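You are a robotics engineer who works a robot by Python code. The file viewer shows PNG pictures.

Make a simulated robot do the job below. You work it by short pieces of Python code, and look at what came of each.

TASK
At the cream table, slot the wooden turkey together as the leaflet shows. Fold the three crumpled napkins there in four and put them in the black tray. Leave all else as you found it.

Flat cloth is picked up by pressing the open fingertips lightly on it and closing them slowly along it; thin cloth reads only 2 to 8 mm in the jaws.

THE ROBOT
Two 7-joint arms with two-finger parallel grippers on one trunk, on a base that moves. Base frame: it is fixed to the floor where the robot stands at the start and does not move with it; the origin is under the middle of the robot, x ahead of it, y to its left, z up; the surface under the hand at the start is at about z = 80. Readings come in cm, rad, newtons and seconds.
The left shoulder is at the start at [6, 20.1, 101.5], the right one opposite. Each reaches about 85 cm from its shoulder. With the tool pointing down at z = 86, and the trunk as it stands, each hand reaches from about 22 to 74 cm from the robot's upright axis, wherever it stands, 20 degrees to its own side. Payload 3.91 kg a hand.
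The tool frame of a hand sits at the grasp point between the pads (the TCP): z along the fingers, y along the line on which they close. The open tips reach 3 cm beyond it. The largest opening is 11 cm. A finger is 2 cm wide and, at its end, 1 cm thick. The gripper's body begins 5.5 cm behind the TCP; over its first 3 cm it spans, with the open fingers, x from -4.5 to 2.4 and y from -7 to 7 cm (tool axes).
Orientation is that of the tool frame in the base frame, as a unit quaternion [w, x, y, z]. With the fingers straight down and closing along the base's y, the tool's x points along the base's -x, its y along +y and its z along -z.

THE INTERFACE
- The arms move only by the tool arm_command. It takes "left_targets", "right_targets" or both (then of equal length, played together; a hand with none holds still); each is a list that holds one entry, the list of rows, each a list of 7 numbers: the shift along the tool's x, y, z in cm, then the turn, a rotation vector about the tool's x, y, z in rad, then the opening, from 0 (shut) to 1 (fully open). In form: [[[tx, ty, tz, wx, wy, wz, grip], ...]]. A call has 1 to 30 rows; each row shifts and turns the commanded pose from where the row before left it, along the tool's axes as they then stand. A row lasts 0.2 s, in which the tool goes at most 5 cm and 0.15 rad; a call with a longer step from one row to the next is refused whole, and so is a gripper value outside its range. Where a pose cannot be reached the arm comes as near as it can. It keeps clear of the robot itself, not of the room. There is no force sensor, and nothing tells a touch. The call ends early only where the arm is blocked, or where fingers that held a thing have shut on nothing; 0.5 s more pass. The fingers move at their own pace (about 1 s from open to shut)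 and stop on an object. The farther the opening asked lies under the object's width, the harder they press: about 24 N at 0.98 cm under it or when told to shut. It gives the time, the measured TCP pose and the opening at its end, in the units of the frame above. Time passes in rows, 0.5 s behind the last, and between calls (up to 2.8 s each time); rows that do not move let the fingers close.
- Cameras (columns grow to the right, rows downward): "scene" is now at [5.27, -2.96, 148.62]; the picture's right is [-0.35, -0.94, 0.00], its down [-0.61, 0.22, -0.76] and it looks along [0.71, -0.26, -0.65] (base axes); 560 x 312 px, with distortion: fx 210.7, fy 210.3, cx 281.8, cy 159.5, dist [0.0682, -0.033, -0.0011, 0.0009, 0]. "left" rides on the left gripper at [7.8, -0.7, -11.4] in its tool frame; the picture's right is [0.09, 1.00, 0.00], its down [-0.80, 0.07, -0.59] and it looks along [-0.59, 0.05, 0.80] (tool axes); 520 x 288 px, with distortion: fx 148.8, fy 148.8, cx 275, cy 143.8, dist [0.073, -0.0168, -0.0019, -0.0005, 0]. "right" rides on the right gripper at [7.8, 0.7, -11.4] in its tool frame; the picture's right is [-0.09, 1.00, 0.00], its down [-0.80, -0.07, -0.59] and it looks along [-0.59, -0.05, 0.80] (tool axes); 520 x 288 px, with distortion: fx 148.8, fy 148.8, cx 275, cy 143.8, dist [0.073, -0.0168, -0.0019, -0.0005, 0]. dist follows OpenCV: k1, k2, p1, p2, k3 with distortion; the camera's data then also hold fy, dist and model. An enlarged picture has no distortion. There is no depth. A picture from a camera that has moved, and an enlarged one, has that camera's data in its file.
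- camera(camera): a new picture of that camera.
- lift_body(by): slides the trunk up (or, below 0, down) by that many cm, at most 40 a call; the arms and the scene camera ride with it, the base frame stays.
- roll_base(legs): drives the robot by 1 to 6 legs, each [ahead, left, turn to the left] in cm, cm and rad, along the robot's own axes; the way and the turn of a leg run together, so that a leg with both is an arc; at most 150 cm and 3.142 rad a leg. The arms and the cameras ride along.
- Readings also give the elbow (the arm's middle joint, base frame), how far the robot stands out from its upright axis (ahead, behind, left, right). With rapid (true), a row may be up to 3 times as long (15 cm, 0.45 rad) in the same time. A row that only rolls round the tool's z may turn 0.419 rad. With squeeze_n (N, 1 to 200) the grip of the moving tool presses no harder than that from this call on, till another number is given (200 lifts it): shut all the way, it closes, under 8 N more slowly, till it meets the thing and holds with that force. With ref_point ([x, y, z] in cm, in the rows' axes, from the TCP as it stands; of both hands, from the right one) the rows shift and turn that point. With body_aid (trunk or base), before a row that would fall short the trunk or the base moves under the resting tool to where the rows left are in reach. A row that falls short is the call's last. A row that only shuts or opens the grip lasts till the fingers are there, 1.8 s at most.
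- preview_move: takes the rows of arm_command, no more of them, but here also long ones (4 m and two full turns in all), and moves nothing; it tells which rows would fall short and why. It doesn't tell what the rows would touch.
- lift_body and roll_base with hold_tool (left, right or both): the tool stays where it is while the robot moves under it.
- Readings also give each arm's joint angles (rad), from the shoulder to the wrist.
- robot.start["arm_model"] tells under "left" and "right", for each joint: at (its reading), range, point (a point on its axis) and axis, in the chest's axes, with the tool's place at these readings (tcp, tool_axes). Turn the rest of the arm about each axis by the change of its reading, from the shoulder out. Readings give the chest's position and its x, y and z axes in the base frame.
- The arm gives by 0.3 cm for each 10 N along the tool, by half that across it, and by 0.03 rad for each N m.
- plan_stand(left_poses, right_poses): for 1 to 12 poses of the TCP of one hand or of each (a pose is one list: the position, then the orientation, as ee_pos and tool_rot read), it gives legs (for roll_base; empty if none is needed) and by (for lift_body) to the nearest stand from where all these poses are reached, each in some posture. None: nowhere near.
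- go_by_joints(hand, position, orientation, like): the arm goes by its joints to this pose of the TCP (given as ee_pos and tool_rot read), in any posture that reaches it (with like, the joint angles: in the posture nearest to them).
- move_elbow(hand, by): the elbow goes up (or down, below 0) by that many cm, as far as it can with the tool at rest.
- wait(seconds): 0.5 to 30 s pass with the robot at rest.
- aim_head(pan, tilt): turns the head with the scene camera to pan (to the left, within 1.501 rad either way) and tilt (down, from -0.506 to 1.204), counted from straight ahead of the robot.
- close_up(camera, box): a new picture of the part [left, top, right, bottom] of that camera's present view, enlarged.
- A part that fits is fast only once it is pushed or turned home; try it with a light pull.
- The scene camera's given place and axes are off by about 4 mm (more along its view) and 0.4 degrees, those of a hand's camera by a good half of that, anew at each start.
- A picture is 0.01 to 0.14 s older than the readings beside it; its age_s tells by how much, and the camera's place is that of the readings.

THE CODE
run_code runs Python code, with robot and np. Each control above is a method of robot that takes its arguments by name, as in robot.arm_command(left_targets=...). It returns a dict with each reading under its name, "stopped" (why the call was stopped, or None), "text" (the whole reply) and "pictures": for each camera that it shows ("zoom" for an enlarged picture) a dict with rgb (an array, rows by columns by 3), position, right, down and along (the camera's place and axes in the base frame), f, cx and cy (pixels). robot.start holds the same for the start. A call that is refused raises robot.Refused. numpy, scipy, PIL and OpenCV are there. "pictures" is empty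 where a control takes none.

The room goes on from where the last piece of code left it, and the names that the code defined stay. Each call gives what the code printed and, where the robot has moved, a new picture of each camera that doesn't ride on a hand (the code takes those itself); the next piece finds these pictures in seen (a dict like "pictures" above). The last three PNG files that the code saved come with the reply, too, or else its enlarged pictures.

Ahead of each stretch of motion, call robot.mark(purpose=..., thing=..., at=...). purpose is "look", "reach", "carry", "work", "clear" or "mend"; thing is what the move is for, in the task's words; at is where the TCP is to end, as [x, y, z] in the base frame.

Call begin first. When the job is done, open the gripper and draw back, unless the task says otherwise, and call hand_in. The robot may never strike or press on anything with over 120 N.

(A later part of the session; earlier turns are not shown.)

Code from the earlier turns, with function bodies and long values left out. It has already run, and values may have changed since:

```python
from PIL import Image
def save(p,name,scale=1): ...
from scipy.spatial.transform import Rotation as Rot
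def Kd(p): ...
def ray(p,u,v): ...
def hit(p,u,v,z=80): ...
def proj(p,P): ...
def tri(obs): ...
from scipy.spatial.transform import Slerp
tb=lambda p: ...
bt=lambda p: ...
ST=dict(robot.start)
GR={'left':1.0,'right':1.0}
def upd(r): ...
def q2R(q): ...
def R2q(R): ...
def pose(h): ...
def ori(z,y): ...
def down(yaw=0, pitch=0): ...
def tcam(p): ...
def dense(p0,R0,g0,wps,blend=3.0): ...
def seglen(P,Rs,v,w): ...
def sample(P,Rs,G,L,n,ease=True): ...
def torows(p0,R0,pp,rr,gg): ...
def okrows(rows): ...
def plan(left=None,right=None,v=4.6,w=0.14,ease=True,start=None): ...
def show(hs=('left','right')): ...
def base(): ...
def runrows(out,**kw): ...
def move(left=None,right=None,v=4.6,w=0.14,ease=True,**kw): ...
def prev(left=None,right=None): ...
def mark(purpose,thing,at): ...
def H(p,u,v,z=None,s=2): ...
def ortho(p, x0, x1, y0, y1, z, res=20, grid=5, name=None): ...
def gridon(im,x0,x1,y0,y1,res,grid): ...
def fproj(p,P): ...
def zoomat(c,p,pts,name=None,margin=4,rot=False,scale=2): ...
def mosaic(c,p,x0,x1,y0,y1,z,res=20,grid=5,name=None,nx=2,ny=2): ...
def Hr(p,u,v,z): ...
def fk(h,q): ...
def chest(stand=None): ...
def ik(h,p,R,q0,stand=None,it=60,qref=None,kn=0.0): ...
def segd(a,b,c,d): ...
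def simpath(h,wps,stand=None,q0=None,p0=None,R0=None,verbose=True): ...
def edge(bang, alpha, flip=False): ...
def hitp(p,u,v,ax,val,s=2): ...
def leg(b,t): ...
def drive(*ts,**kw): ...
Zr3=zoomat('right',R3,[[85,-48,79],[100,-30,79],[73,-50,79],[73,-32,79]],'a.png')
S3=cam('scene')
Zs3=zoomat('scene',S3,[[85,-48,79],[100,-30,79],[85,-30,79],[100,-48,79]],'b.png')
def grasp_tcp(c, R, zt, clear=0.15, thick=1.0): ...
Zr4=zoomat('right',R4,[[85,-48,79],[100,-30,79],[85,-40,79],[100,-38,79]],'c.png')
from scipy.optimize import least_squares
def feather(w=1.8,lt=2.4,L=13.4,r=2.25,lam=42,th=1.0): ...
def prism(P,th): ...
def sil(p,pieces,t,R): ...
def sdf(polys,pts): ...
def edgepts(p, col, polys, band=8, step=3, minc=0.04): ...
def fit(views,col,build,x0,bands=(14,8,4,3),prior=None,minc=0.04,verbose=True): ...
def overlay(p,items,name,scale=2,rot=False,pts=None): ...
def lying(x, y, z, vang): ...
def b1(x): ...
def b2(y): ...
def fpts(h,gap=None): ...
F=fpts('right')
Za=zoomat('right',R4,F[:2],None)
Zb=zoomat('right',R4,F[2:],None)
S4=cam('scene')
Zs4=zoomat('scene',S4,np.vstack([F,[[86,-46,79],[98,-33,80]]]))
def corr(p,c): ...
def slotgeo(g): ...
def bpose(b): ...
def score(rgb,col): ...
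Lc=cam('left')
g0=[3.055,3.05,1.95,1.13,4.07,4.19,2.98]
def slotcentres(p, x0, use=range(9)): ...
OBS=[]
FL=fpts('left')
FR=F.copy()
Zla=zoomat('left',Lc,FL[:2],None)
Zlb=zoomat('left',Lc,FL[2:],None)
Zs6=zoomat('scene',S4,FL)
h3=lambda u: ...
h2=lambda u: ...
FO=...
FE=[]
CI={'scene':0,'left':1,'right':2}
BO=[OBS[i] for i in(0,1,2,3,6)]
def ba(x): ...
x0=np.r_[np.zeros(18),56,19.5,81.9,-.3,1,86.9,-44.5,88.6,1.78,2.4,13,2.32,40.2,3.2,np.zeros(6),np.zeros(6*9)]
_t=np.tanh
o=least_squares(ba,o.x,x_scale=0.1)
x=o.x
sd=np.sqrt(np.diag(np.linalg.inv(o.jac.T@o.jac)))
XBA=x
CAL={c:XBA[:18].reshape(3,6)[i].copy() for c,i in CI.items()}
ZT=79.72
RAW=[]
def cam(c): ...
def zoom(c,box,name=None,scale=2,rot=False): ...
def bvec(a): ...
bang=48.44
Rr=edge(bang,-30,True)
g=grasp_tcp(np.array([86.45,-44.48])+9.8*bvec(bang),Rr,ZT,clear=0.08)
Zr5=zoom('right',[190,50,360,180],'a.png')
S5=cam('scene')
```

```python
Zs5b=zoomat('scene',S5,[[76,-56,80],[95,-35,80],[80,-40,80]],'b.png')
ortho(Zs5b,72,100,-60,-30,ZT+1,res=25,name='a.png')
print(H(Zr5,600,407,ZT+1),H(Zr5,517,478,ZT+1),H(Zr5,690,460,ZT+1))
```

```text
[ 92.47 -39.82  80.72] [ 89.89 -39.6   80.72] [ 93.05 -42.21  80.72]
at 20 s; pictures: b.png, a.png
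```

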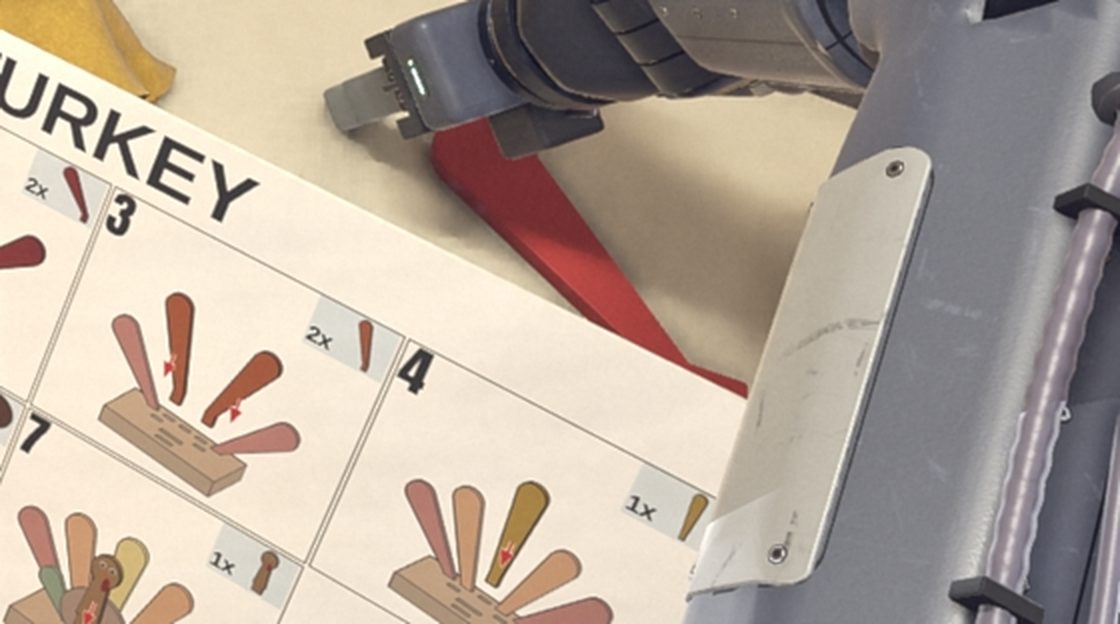

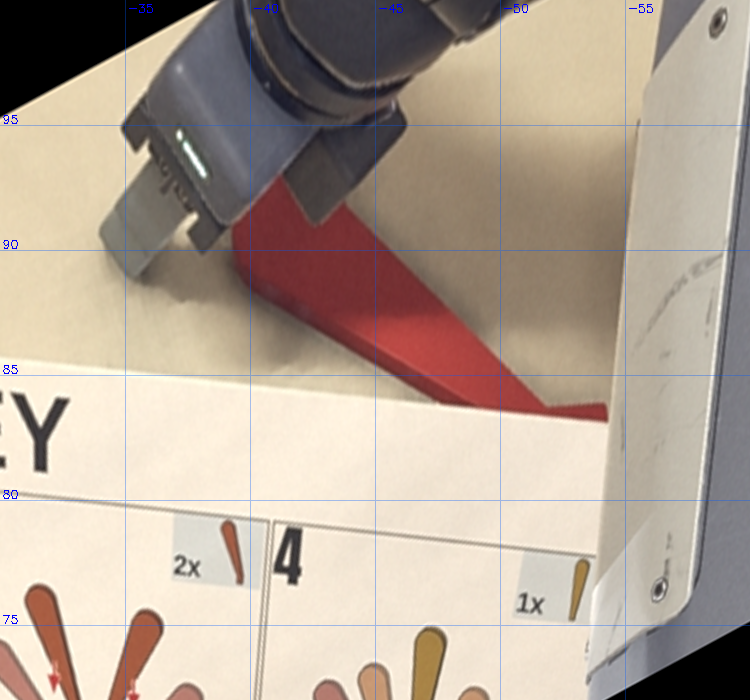

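```python
SH={'red':(1.78,2.4,13.15,2.28,41)}
def blie(col,shp=None): return lambda y:(feather(*(shp or SH[col]),th=1.0),*lying(y[0],y[1],ZT+.5,y[2]))
y=fit([Zs5b,Zr5],'red',blie('red'),[82.8,-51.8,93],bands=(10,6,3))
overlay(Zs5b,[sil(Zs5b,*blie('red')(y))],'a.png')
bang=y[2]-41;Rr=edge(bang,-30,True);g2=grasp_tcp(y[:2]+9.8*bvec(bang),Rr,ZT,clear=0.1);print(g2)
mark('mend','red feather',g2)
p,_=pose('right')
move(right=[(p+[-.3,-.5,2.6],None,0.6),(g2+[0,0,2.6],Rr,0.6)],v=3)
R5=cam('right');Zr5=zoom('right',[190,50,360,180])
y2=fit([Zr5],'red',blie('red'),y,bands=(12,6,3),prior=lambda a:(a-y)*[3,3,1])
overlay(Zr5,[sil(Zr5,*blie('red')(y2))],'b.png',pts=fpts('right'));show(['right'])
```

```text
fit [ 82.84 -51.93  93.01] [(109, 0.45), (42, 0.19)]
[ 87.98 -45.35  82.92]
fit [ 82.86 -51.92  93.24] [(150, 0.37)]
right p [ 87.93 -45.33  85.34] z [ 0.3   0.4  -0.87] y [ 0.79 -0.61 -0.  ] gap 6.61 q [0.969, 0.878, 0.133, 1.374, 0.401, 0.393, 1.686] elb [ 62.62 -58.7  127.5 ]
at 21 s; pictures: scene, a.png, b.png
```

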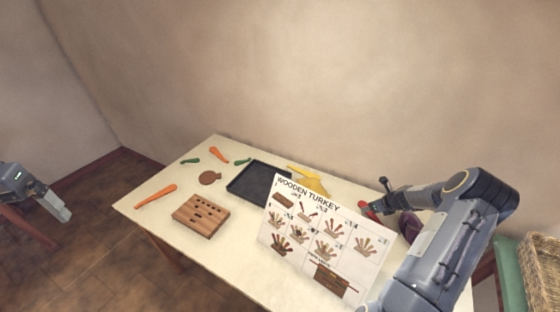

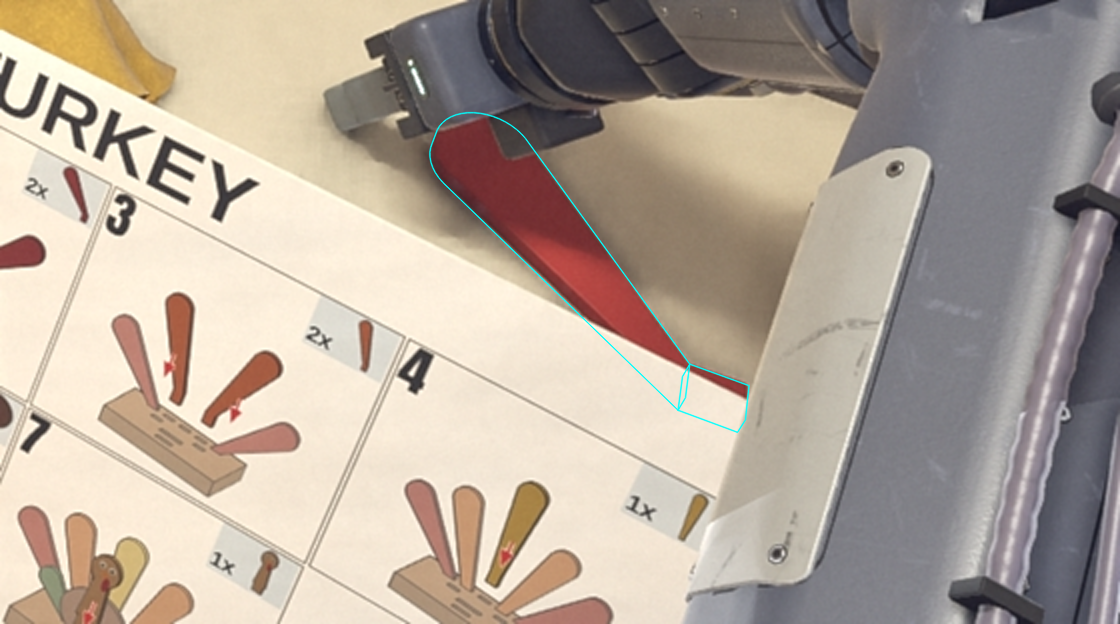

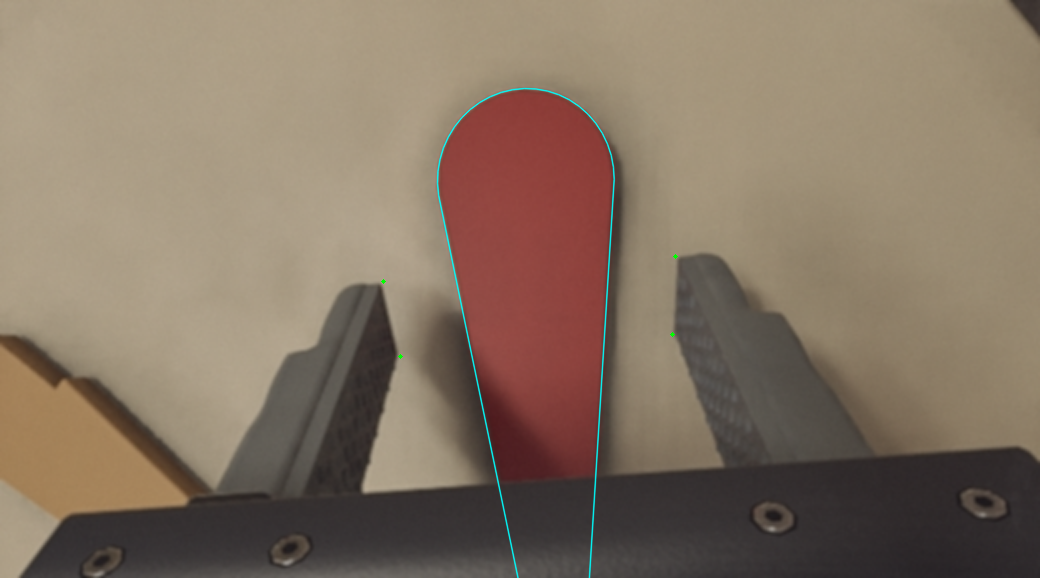

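```python
ZT=79.92
CMD={}
_move=move
def move(left=None,right=None,v=4.6,w=0.14,ease=True,cmd=False,**kw):
    st={h:CMD[h] for h in CMD} if cmd else None
    out=plan(left,right,v,w,ease,st)
    for h,wps in(('left',left),('right',right)):
        if wps:
            p0,R0=st[h] if st and h in st else pose(h);P,Rs,G=dense(p0,R0,GR[h],wps);CMD[h]=(P[-1],Rs[-1])
    r=runrows(out,**kw)
    for h in out:
        e=pose(h)[0]-CMD[h][0]
        if np.linalg.norm(e)>0.3: print(h,'off by',e)
    return r
def grip(left=None,right=None,**kw):
    out={h:[[0.]*6+[float(g)]] for h,g in(('left',left),('right',right)) if g is not None}
    r=runrows(out,**kw);print('gaps',ST['left_finger_gap'],ST['right_finger_gap']);return r
g2=grasp_tcp(y2[:2]+9.8*bvec(bang),Rr,ZT,clear=0.08)
mark('reach','red feather',g2)
move(right=[(g2,Rr,0.55)],v=1.5)
show(['right'])
grip(right=0)
R5=cam('right');Zr5=zoom('right',[190,50,360,180],'a.png');show(['right'])
```

```text
right p [ 88.05 -45.4   83.11] z [ 0.31  0.39 -0.87] y [ 0.78 -0.62  0.  ] gap 6.02 q [0.976, 0.934, 0.134, 1.344, 0.407, 0.365, 1.67] elb [ 63.38 -58.71 125.8 ]
gaps 10.99 1.78
right p [ 88.06 -45.34  83.12] z [ 0.31  0.39 -0.87] y [ 0.79 -0.62  0.  ] gap 1.78 q [0.974, 0.934, 0.134, 1.346, 0.407, 0.361, 1.669] elb [ 63.38 -58.71 125.8 ]
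at 24 s; pictures: scene, a.png
```

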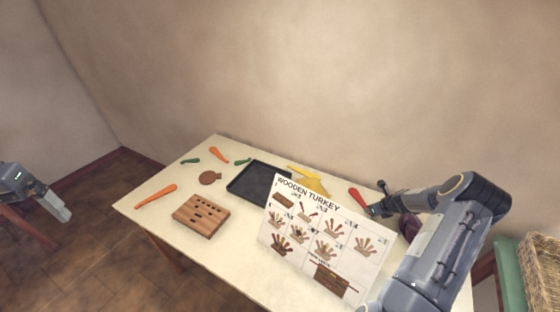

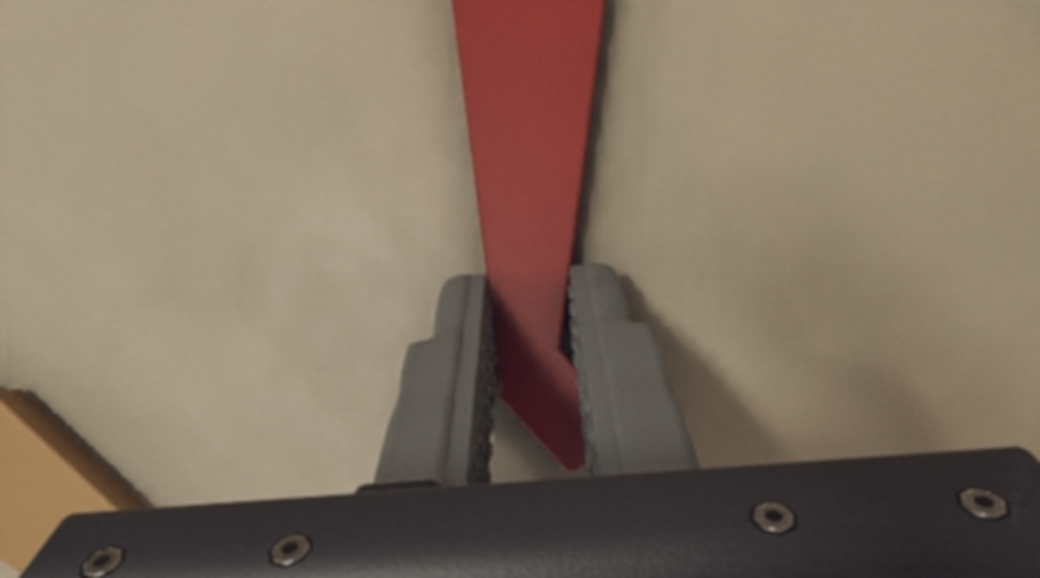

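```python
S6=cam('scene');Zs6b=zoomat('scene',S6,[[82,-52,80],[102,-30,80],[85,-35,80]])
Zr6=zoom('right',[150,0,400,170])
y3=fit([Zr6],'red',blie('red'),[87.9,-45.4,93],bands=(20,12,6,3))
y4=fit([Zs6b],'red',blie('red'),y3,bands=(12,6,3))
overlay(Zr6,[sil(Zr6,*blie('red')(y3))],'a.png');overlay(Zs6b,[sil(Zs6b,*blie('red')(y4))],'b.png');print(ST['text'])
```

```text
fit [ 88.04 -45.19  88.55] [(171, 0.21)]
fit [ 87.79 -45.36  88.81] [(103, 0.46)]
taken
at 24 s; pictures: a.png, b.png
```

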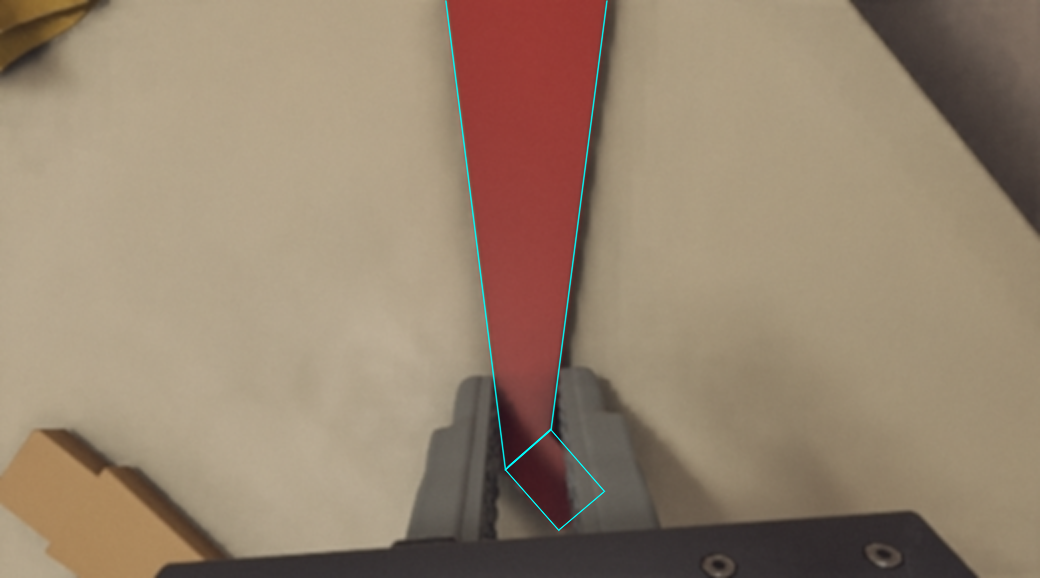

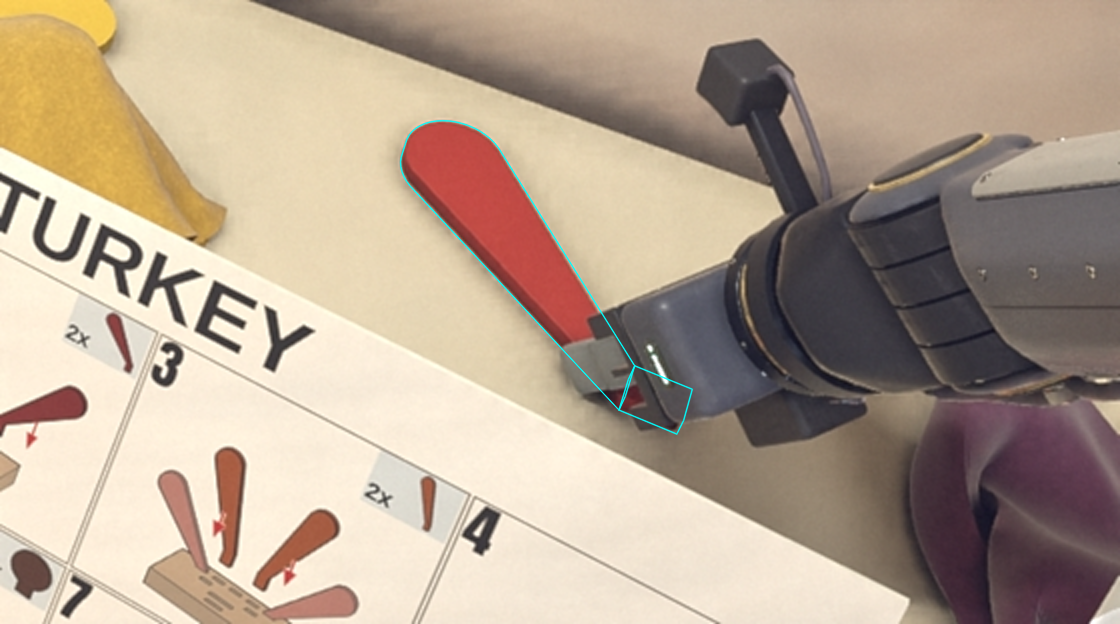

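```python
def inhand(h,t,R):
    p,Rh=pose(h);return Rh.inv().apply(t-p),Rh.inv()*R
def outhand(h,rel,ph=None):
    p,Rh=ph or pose(h);return p+Rh.apply(rel[0]),Rh*rel[1]
def fit6(views,col,pieces,t,R,bands=(12,6,3),sp=0.5,sr=3,verbose=True,minc=0.04):
    # six-way fit about (t,R); the turn is about the part's origin, in its own axes
    b=lambda x:(pieces,t+x[:3],R*Rot.from_rotvec(np.radians(x[3:6])))
    x=fit(views,col,b,np.zeros(6),bands,prior=lambda x:np.r_[x[:3]/sp,x[3:]/sr]*0.7,verbose=verbose,minc=minc)
    return b(x)[1:]
REL={'right':inhand('right',*lying(y3[0],y3[1],ZT+.5,y3[2]))}
mark('carry','red feather',[45,-35,118])
p,R=pose('right');move(right=[(p+[0,0,5],None)],v=1.8)
show(['right'])
PC={'red':feather(*SH['red'])}
S6=cam('scene');t,R=outhand('right',REL['right']);Zs6b=zoomat('scene',S6,R.apply(np.vstack(PC['red']))+t)
cam('right');Zr6=zoom('right',[150,0,400,170])
t,R=fit6([Zr6,Zs6b],'red',PC['red'],t,R,bands=(20,12,6,3))
overlay(Zr6,[sil(Zr6,PC['red'],t,R)],'a.png');overlay(Zs6b,[sil(Zs6b,PC['red'],t,R)],'b.png');
```

```text
right p [ 88.03 -45.37  88.05] z [ 0.31  0.39 -0.87] y [ 0.78 -0.62 -0.  ] gap 1.75 q [0.927, 0.812, 0.086, 1.398, 0.408, 0.424, 1.724] elb [ 61.87 -57.93 129.7 ]
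fit [-0.05 -0.04 -0.18  1.54  1.97 -0.44] [(171, 0.03), (125, 0.21)]
at 25 s; pictures: scene, a.png, b.png
```

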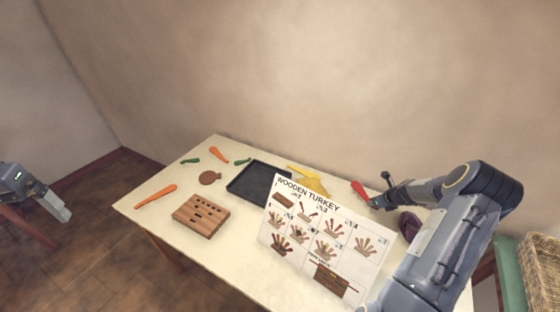

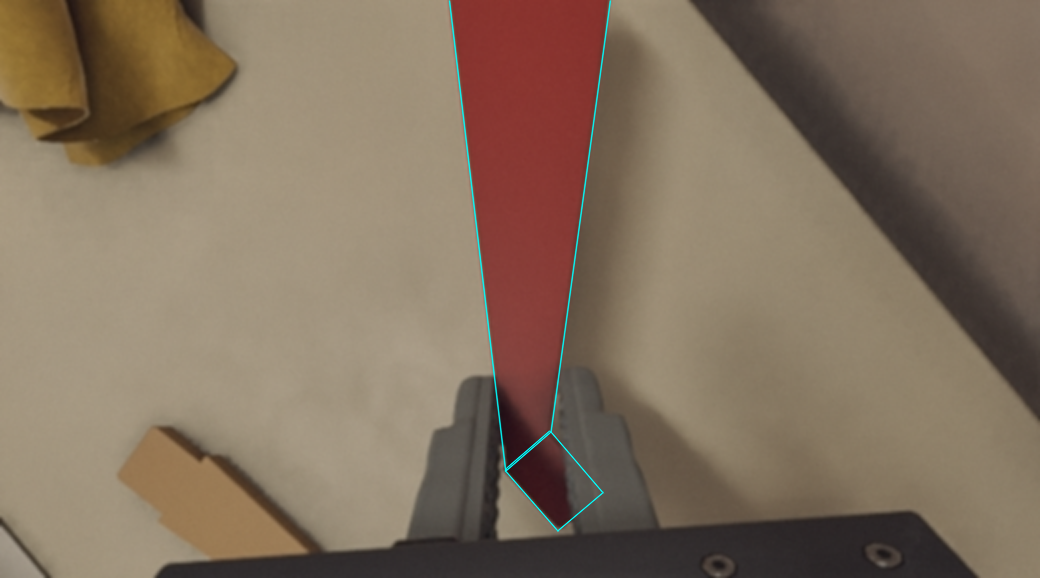

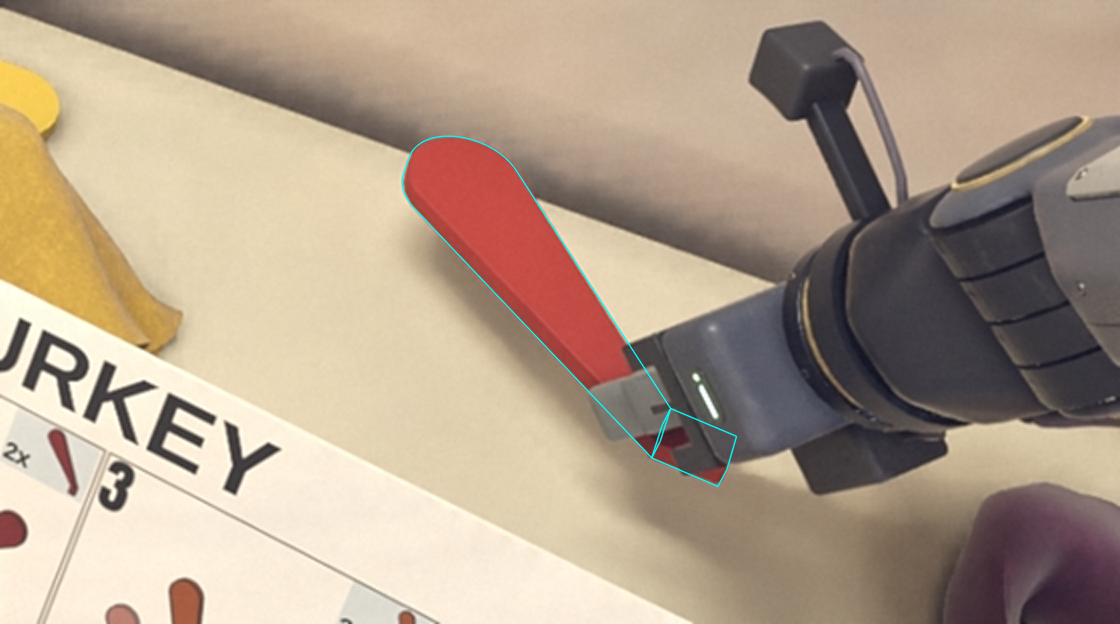

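```python
REL['right']=inhand('right',t,R)
def gripon(t,R,lam,s,alpha,side,depth):
    # hand pose for an edge grip on a part at (t,R), s cm up the blade, from its top (side=1) or bottom (-1) face;
    # fingers lean alpha toward the tab, camera on the tab side; tips 'depth' past the mid plane
    l=np.radians(lam);a=np.radians(alpha);b=R.apply([np.sin(l),np.cos(l),0]);n=R.apply([0,0,side])
    z=-n*np.cos(a)-b*np.sin(a);x=-b*np.cos(a)+n*np.sin(a)
    Rh=Rot.from_matrix(np.stack([x,np.cross(z,x),z],1));return t+s*b+z*(depth-3),Rh
def bframe(p,R=None):
    b=base();Rb=Rot.from_euler('z',b[2]);q=Rb.apply(p)+[b[0],b[1],0]
    return q if R is None else (q,Rb*R)
def orx(z,x):
    z=np.array(z,float);return ori(z,np.cross(z,x))
pA,RA=bframe([37,-3,120],orx([0,1,0],[0,0,1]))
tP,RP=outhand('right',REL['right'],(pA,RA))
pB,RB=gripon(tP,RP,41,6.0,35,-1,1.5);print(pB,RB.as_matrix())
p,R=pose('right')
wr=[(p+[-3,0,27],R),([62,-33,122],Slerp([0,1],Rot.concatenate([R,RA]))(0.5)),(pA,RA)]
zB=RB.apply([0,0,1]);wl=[(pB-9*zB,RB,0.55),(pB,RB)]
simpath('right',wr);simpath('left',wl)
prev(right=wr);prev(left=wl);
```

```text
[ 37.66 -10.55 123.92] [[-0.13  0.7   0.7 ]
 [-0.    0.71 -0.7 ]
 [-0.99 -0.09 -0.09]]
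right [ 85.  -45.4 115. ] err 0.00 q [ 0.67  0.27 -0.09  1.42  0.22  0.91  2.11] elb [ 50. -56. 143.] wr [ 79. -53. 133.] leaf 16.0 margin 0.89
right [ 62. -33. 122.] err 0.00 q [ 0.72 -0.07  0.08  1.94  0.83  1.26  1.41] elb [ 39. -58. 147.] wr [ 65. -51. 132.] leaf 15.3 margin 0.71
right [ 42.4 -15.7 120. ] err 0.00 q [0.38 0.41 0.4  2.13 1.25 1.18 0.7 ] elb [ 53. -52. 142.] wr [ 57. -30. 120.] leaf 18.1 margin 0.49
left [ 31.3  -4.2 124.7] err 0.00 q [ 0.07  0.21 -0.21  1.96  1.09  1.57 -2.13] elb [  1.  -8. 146.] wr [ 17.  10. 127.] leaf 42.4 margin 0.42
left [ 37.7 -10.5 123.9] err 0.00 q [-0.08  0.25 -0.1   2.06  1.24  1.32 -2.17] elb [  2.  -8. 146.] wr [ 23.   4. 126.] leaf 36.0 margin 0.57
18 rows: every row is in reach
16 rows: every row is in reach
at 25 s; pictures: scene
```

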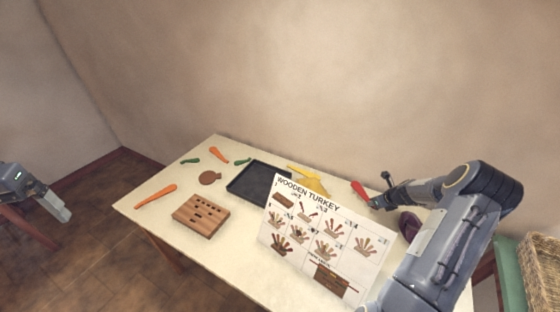

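```python
mark('carry','red feather',pA)
move(right=wr,left=wl[:1])
show()
def look_part(h,col,key=None,cams=('scene','left','right'),rel=None,bands=(20,12,6,3),sp=0.5,sr=3,minc=0.04):
    pc=PC[key or col];t,R=outhand(h,rel or REL[h]);V=R.apply(np.vstack(pc))+t;views=[]
    for c in cams:
        p=cam(c);uv=fproj(p,V);hh,ww=p['rgb'].shape[:2]
        k=(uv[:,0]>0)&(uv[:,1]>0)&(uv[:,0]<ww)&(uv[:,1]<hh)
        if k.sum()>3: views.append(zoomat(c,p,V[k],margin=10))
    t,R=fit6(views,col,pc,t,R,bands,sp,sr,minc=minc)
    for v,nm in zip(views,'abc'): overlay(v,[sil(v,pc,t,R)],nm+'.png')
    return t,R,views
t,R,views=look_part('right','red')
```

```text
left p [ 31.21  -4.21 124.77] z [ 0.7  -0.7  -0.09] y [ 0.7   0.71 -0.1 ] gap 6.19 q [0.077, 0.195, -0.204, 1.96, 1.086, 1.567, -2.122] elb [  0.17  -8.58 145.5 ]
right p [ 42.32 -15.84 119.83] z [-0.71  0.7   0.  ] y [0.7  0.71 0.  ] gap 1.75 q [0.393, 0.405, 0.41, 2.131, 1.239, 1.178, 0.702] elb [ 52.27 -51.93 141.9 ]
fit [-0.02 -0.14  0.07  0.13 -0.44  0.62] [(212, 0.45), (177, 1.63), (173, 0.46)]
at 30 s; pictures: scene, a.png, b.png, c.png
```

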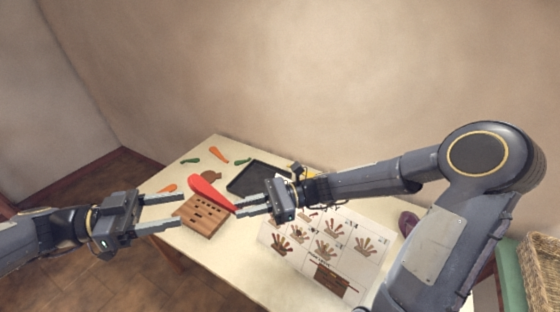

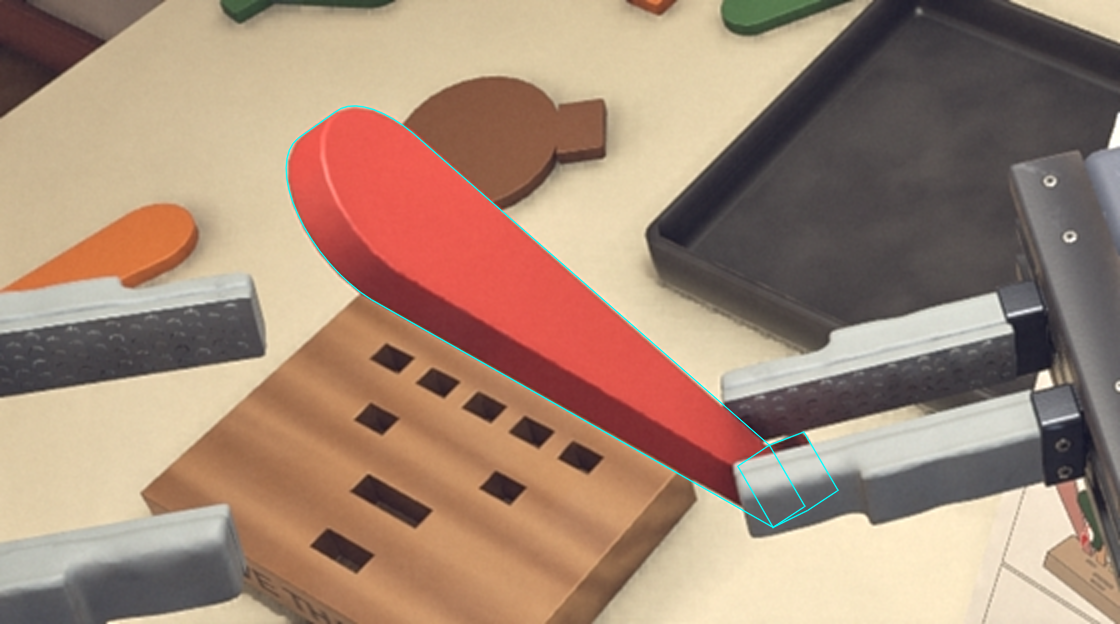

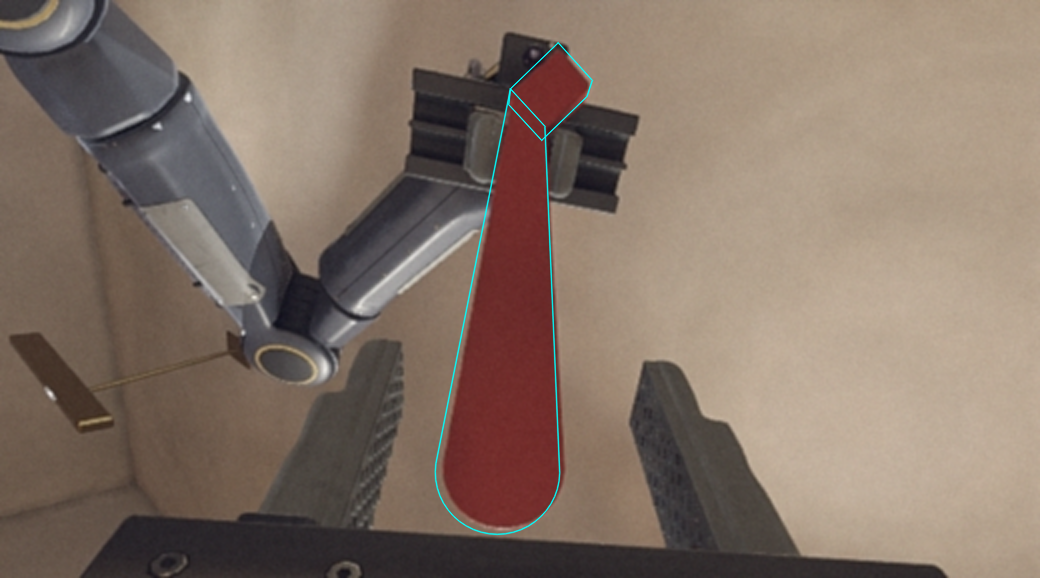

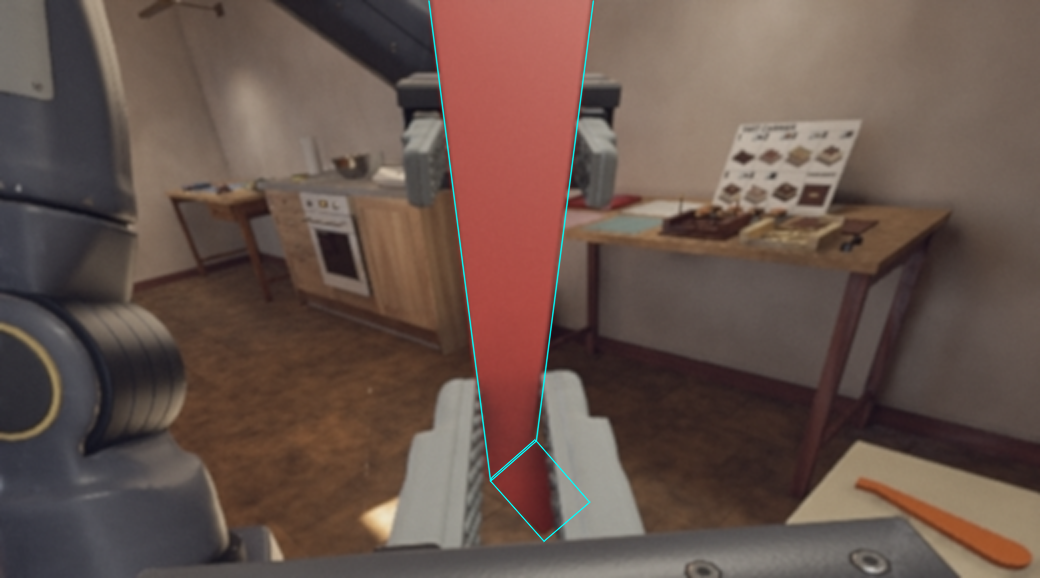

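```python
Rt=cam('right');save(Rt,'a.png',2)
def bs(x): return feather(x[6],x[7],x[8],x[9],x[10],x[11]),t+x[:3],R*Rot.from_rotvec(np.radians(x[3:6]))
s0=np.array([1.78,2.4,13.15,2.28,41,1.0])
Zt=zoomat('left',cam('left'),[t+R.apply([0,-1,0])]);
x=fit([views[1],Zt],'red',bs,np.r_[np.zeros(6),s0],bands=(8,5,3),prior=lambda x:np.r_[x[:3]/.15,x[3:6]/1.,(x[6:]-s0)/[.2,.2,.1,.05,5,.1]])
overlay(Zt,[sil(Zt,*bs(x))],'b.png');overlay(views[1],[sil(views[1],*bs(x))],'c.png');
```

```text
fit [ 0.07  0.01  0.08 -3.27 -1.9   0.1   1.73  2.36 12.91  2.2  41.7   1.06] [(185, 0.24), (178, 0.25)]
at 30 s; pictures: a.png, b.png, c.png
```

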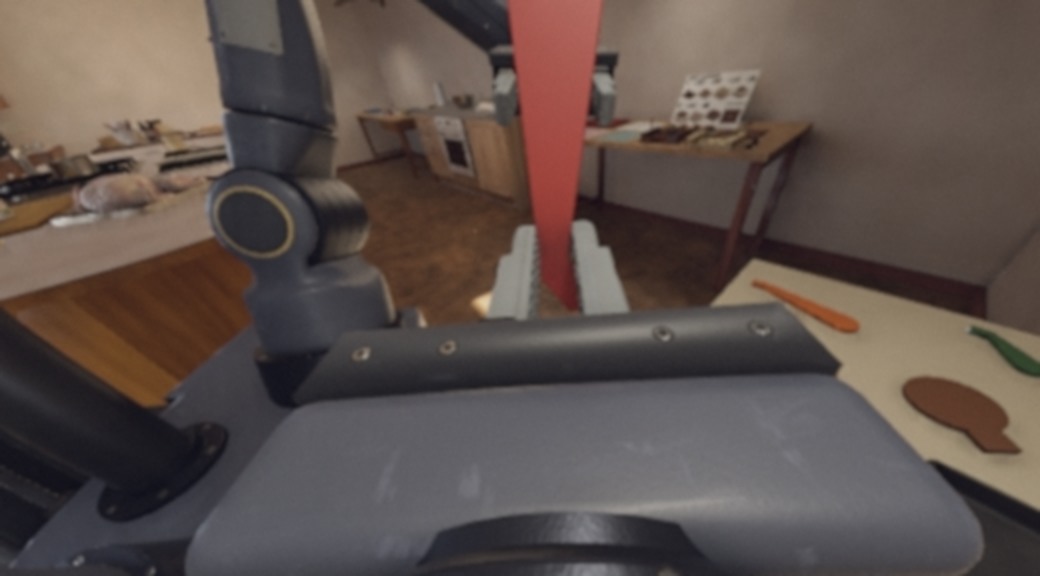

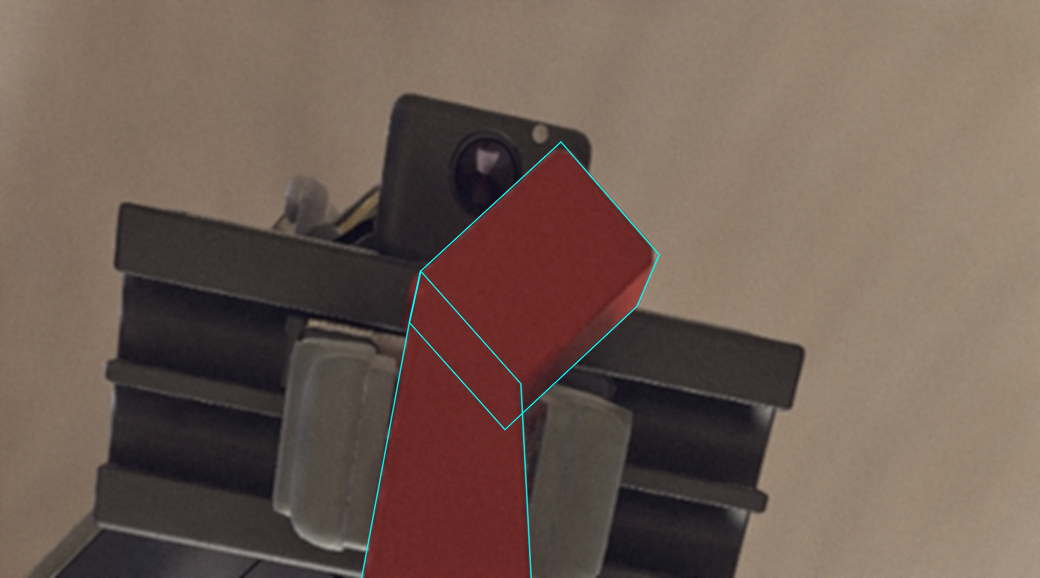

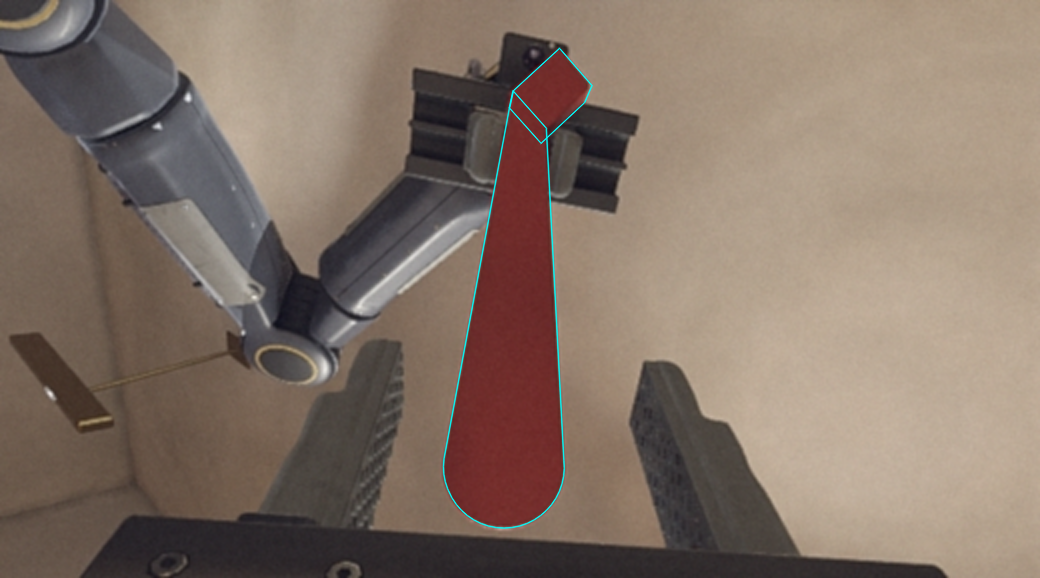

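```python
SH['red']=(1.78,2.38,13.1,2.25,42);PC['red']=feather(*SH['red'])
t,R=fit6(views+[Zt],'red',PC['red'],t,R,bands=(6,3))
tl,Rl=fit6([views[1],Zt],'red',PC['red'],t,R,bands=(6,3),sp=.15,sr=.7)
pB,RB=gripon(tl,Rl,42,6.0,35,-1,1.5)
mark('reach','red feather',pB)
move(left=[(pB,RB,0.45)],v=3)
grip(left=0)
show()
cam('left');Zl7=zoom('left',[150,0,400,170],'a.png')
S7=cam('scene');zoomat('scene',S7,R.apply(np.vstack(PC['red']))+t,'b.png',margin=15);
```

```text
fit [ 0.02  0.    0.08 -0.91 -0.67  0.99] [(212, 0.27), (187, 1.64), (172, 0.54), (173, 1.81)]
fit [ 0.34 -0.24 -0.01 -1.11 -0.62 -0.6 ] [(185, 0.22), (177, 0.34)]
gaps 3.08 1.75
left p [ 37.98 -10.95 123.89] z [ 0.67 -0.73 -0.08] y [ 0.73  0.68 -0.06] gap 3.08 q [-0.072, 0.272, -0.072, 2.033, 1.229, 1.337, -2.194] elb [  2.88  -7.79 145.3 ]
right p [ 42.31 -15.8  119.85] z [-0.71  0.7   0.  ] y [0.7  0.71 0.  ] gap 1.75 q [0.391, 0.405, 0.41, 2.129, 1.239, 1.178, 0.703] elb [ 52.27 -51.93 141.9 ]
at 33 s; pictures: scene, a.png, b.png
```

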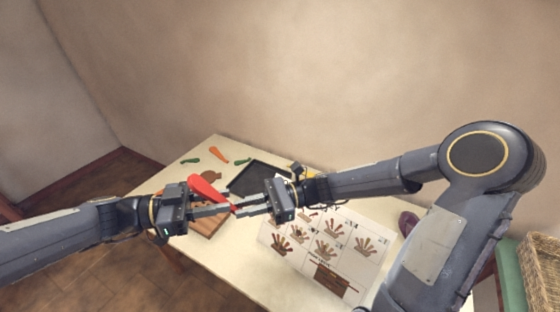

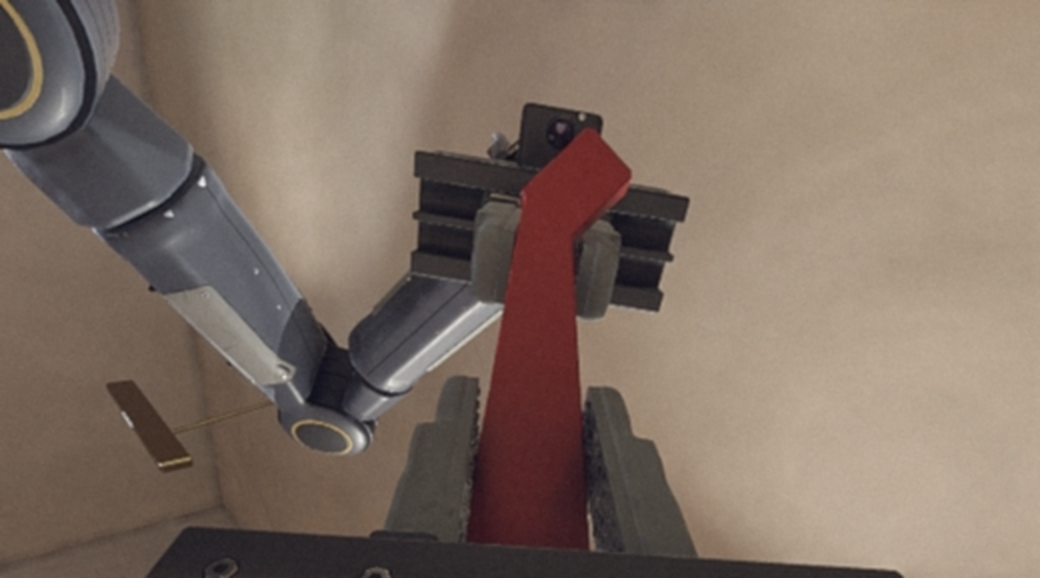

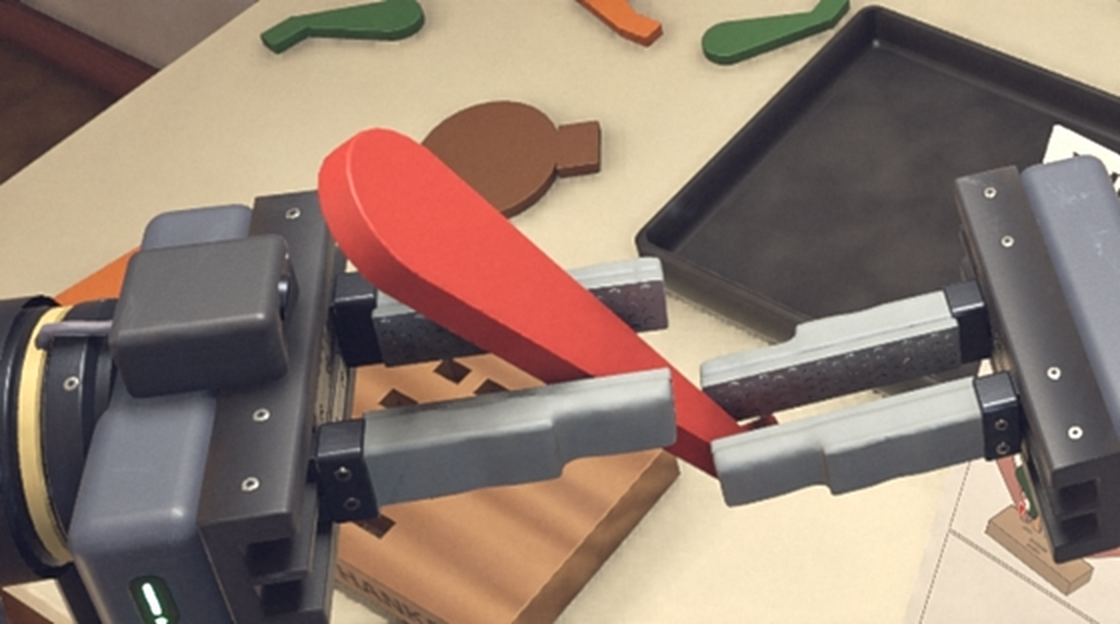

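```python
REL['left']=inhand('left',tl,Rl)
y=fit([corr(S3,CAL['scene'])],'red',blie('red'),[60,-58.5,5],bands=(6,3,2))
overlay(corr(S3,CAL['scene']),[sil(corr(S3,CAL['scene']),*blie('red')(y))],'d.png');yr2=y
mark('clear','red feather',pose('right')[0]-5*pose('right')[1].apply([0,0,1]))
grip(right=0.45)
p,R=pose('right');move(right=[(p-5*R.apply([0,0,1]),None,0.55)])
print(ST['left_finger_gap'])
t,R,views=look_part('left','red')
```

```text
fit [ 60.79 -56.91   1.45] [(38, 0.03)]
gaps 3.08 4.93
3.08
fit [-0.38  0.29  0.01  1.49  0.75  0.61] [(219, 0.39), (123, 1.45), (182, 0.44)]
at 35 s; pictures: scene, a.png, b.png, c.png
```

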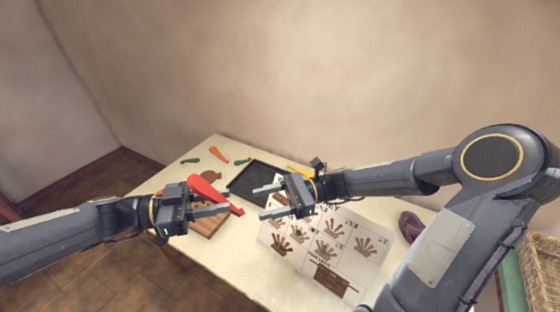

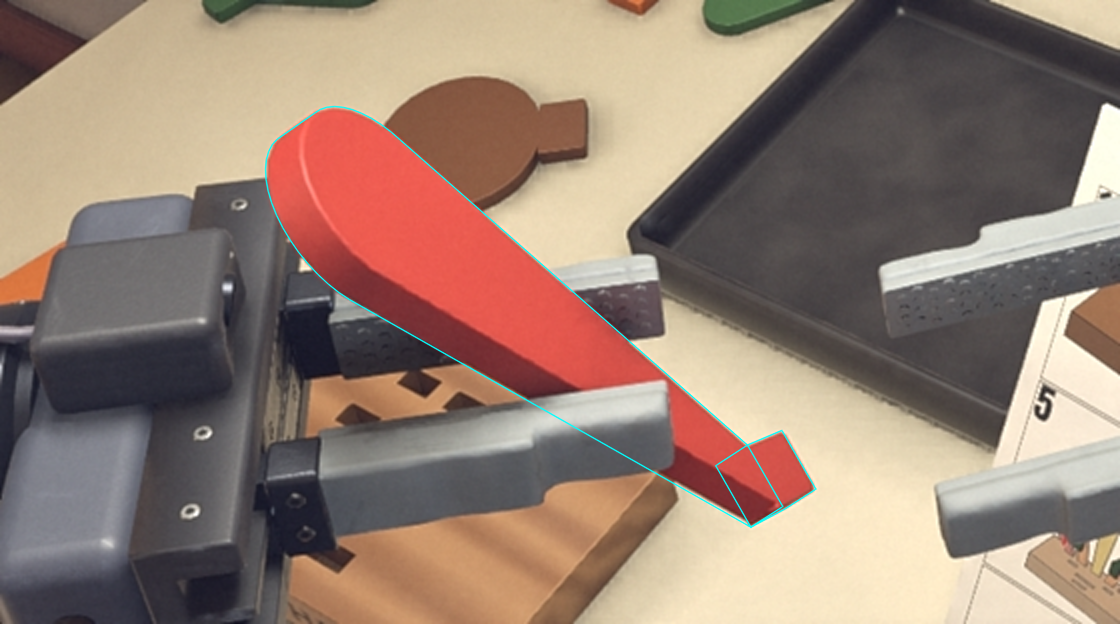

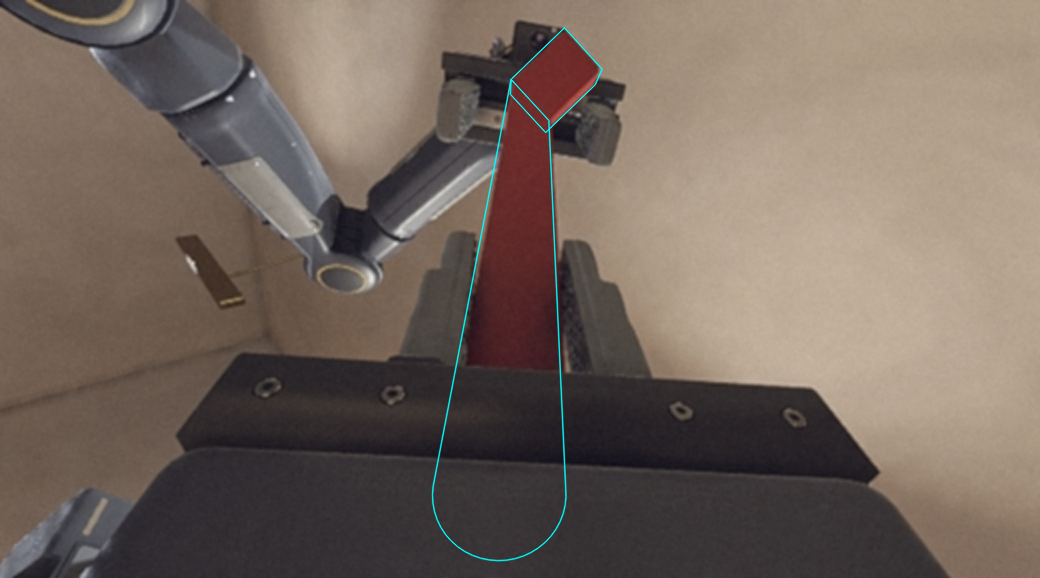

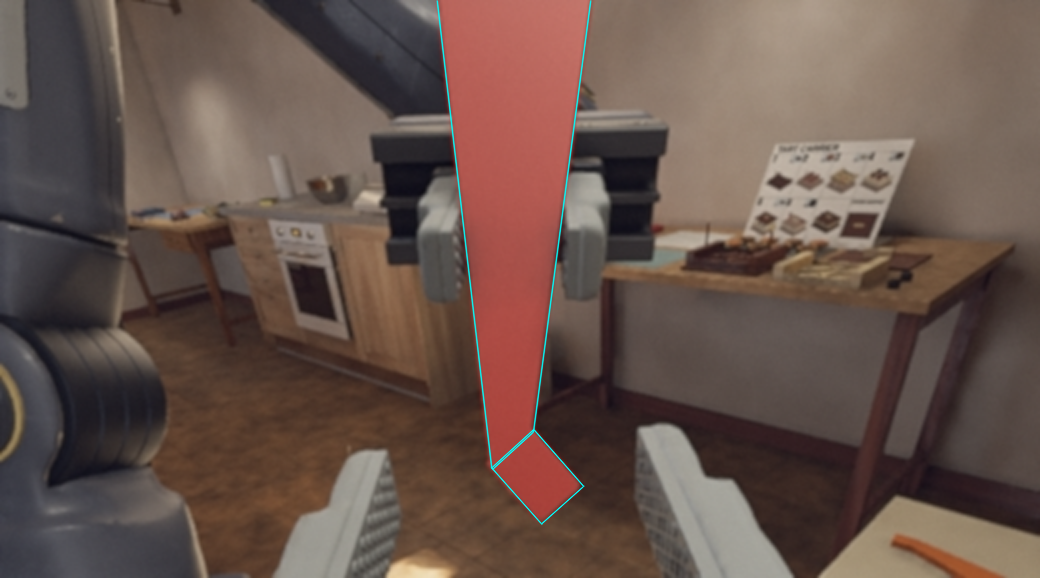

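```python
DS=[('red','red',views,t,R)]
REL['left']=inhand('left',t,R)
bang=yr2[2]-42;Rr=edge(bang,30);g=grasp_tcp(yr2[:2]+6*bvec(bang),Rr,ZT,clear=0.08);print(g)
p,R=pose('right');Rm=Slerp([0,1],Rot.concatenate([R,Rr]))
wr=[([52,-45,122],Rm(0.4)),([62,-66,114],Rm(0.9)),(g+[0,-3,16],Rr),(g+[0,0,6],Rr,0.55)]
simpath('right',wr+[(g,Rr)]);r=prev(right=wr+[(g,Rr)])
```

```text
[ 66.44 -61.74  83.1 ]
right [ 52. -45. 122.] err 0.00 q [ 0.9  -0.06 -0.    1.93  0.47  1.93  0.66] elb [ 39. -58. 147.] wr [ 66. -58. 130.] leaf 17.7 margin 0.07
right [ 62. -66. 114.] err 0.00 q [ 1.13  0.18 -0.22  1.49  0.07  1.75  0.17] elb [ 47. -60. 144.] wr [ 71. -74. 131.] leaf 14.3 margin 0.07
right [ 66.4 -64.7  99.1] err 0.00 q [ 1.11  0.46 -0.2   1.54  0.1   1.32  0.18] elb [ 54. -61. 138.] wr [ 74. -71. 117.] leaf 10.8 margin 0.37
right [ 66.4 -61.7  89.1] err 0.00 q [ 1.1   0.67 -0.17  1.58  0.14  1.08  0.18] elb [ 59. -62. 133.] wr [ 74. -68. 107.] leaf 12.2 margin 0.77
right [ 66.4 -61.7  83.1] err 0.00 q [ 1.13  0.82 -0.16  1.52  0.16  0.99  0.16] elb [ 61. -63. 128.] wr [ 74. -68. 101.] leaf 14.1 margin 0.97
17 rows: every row is in reach
at 35 s; pictures: scene
```

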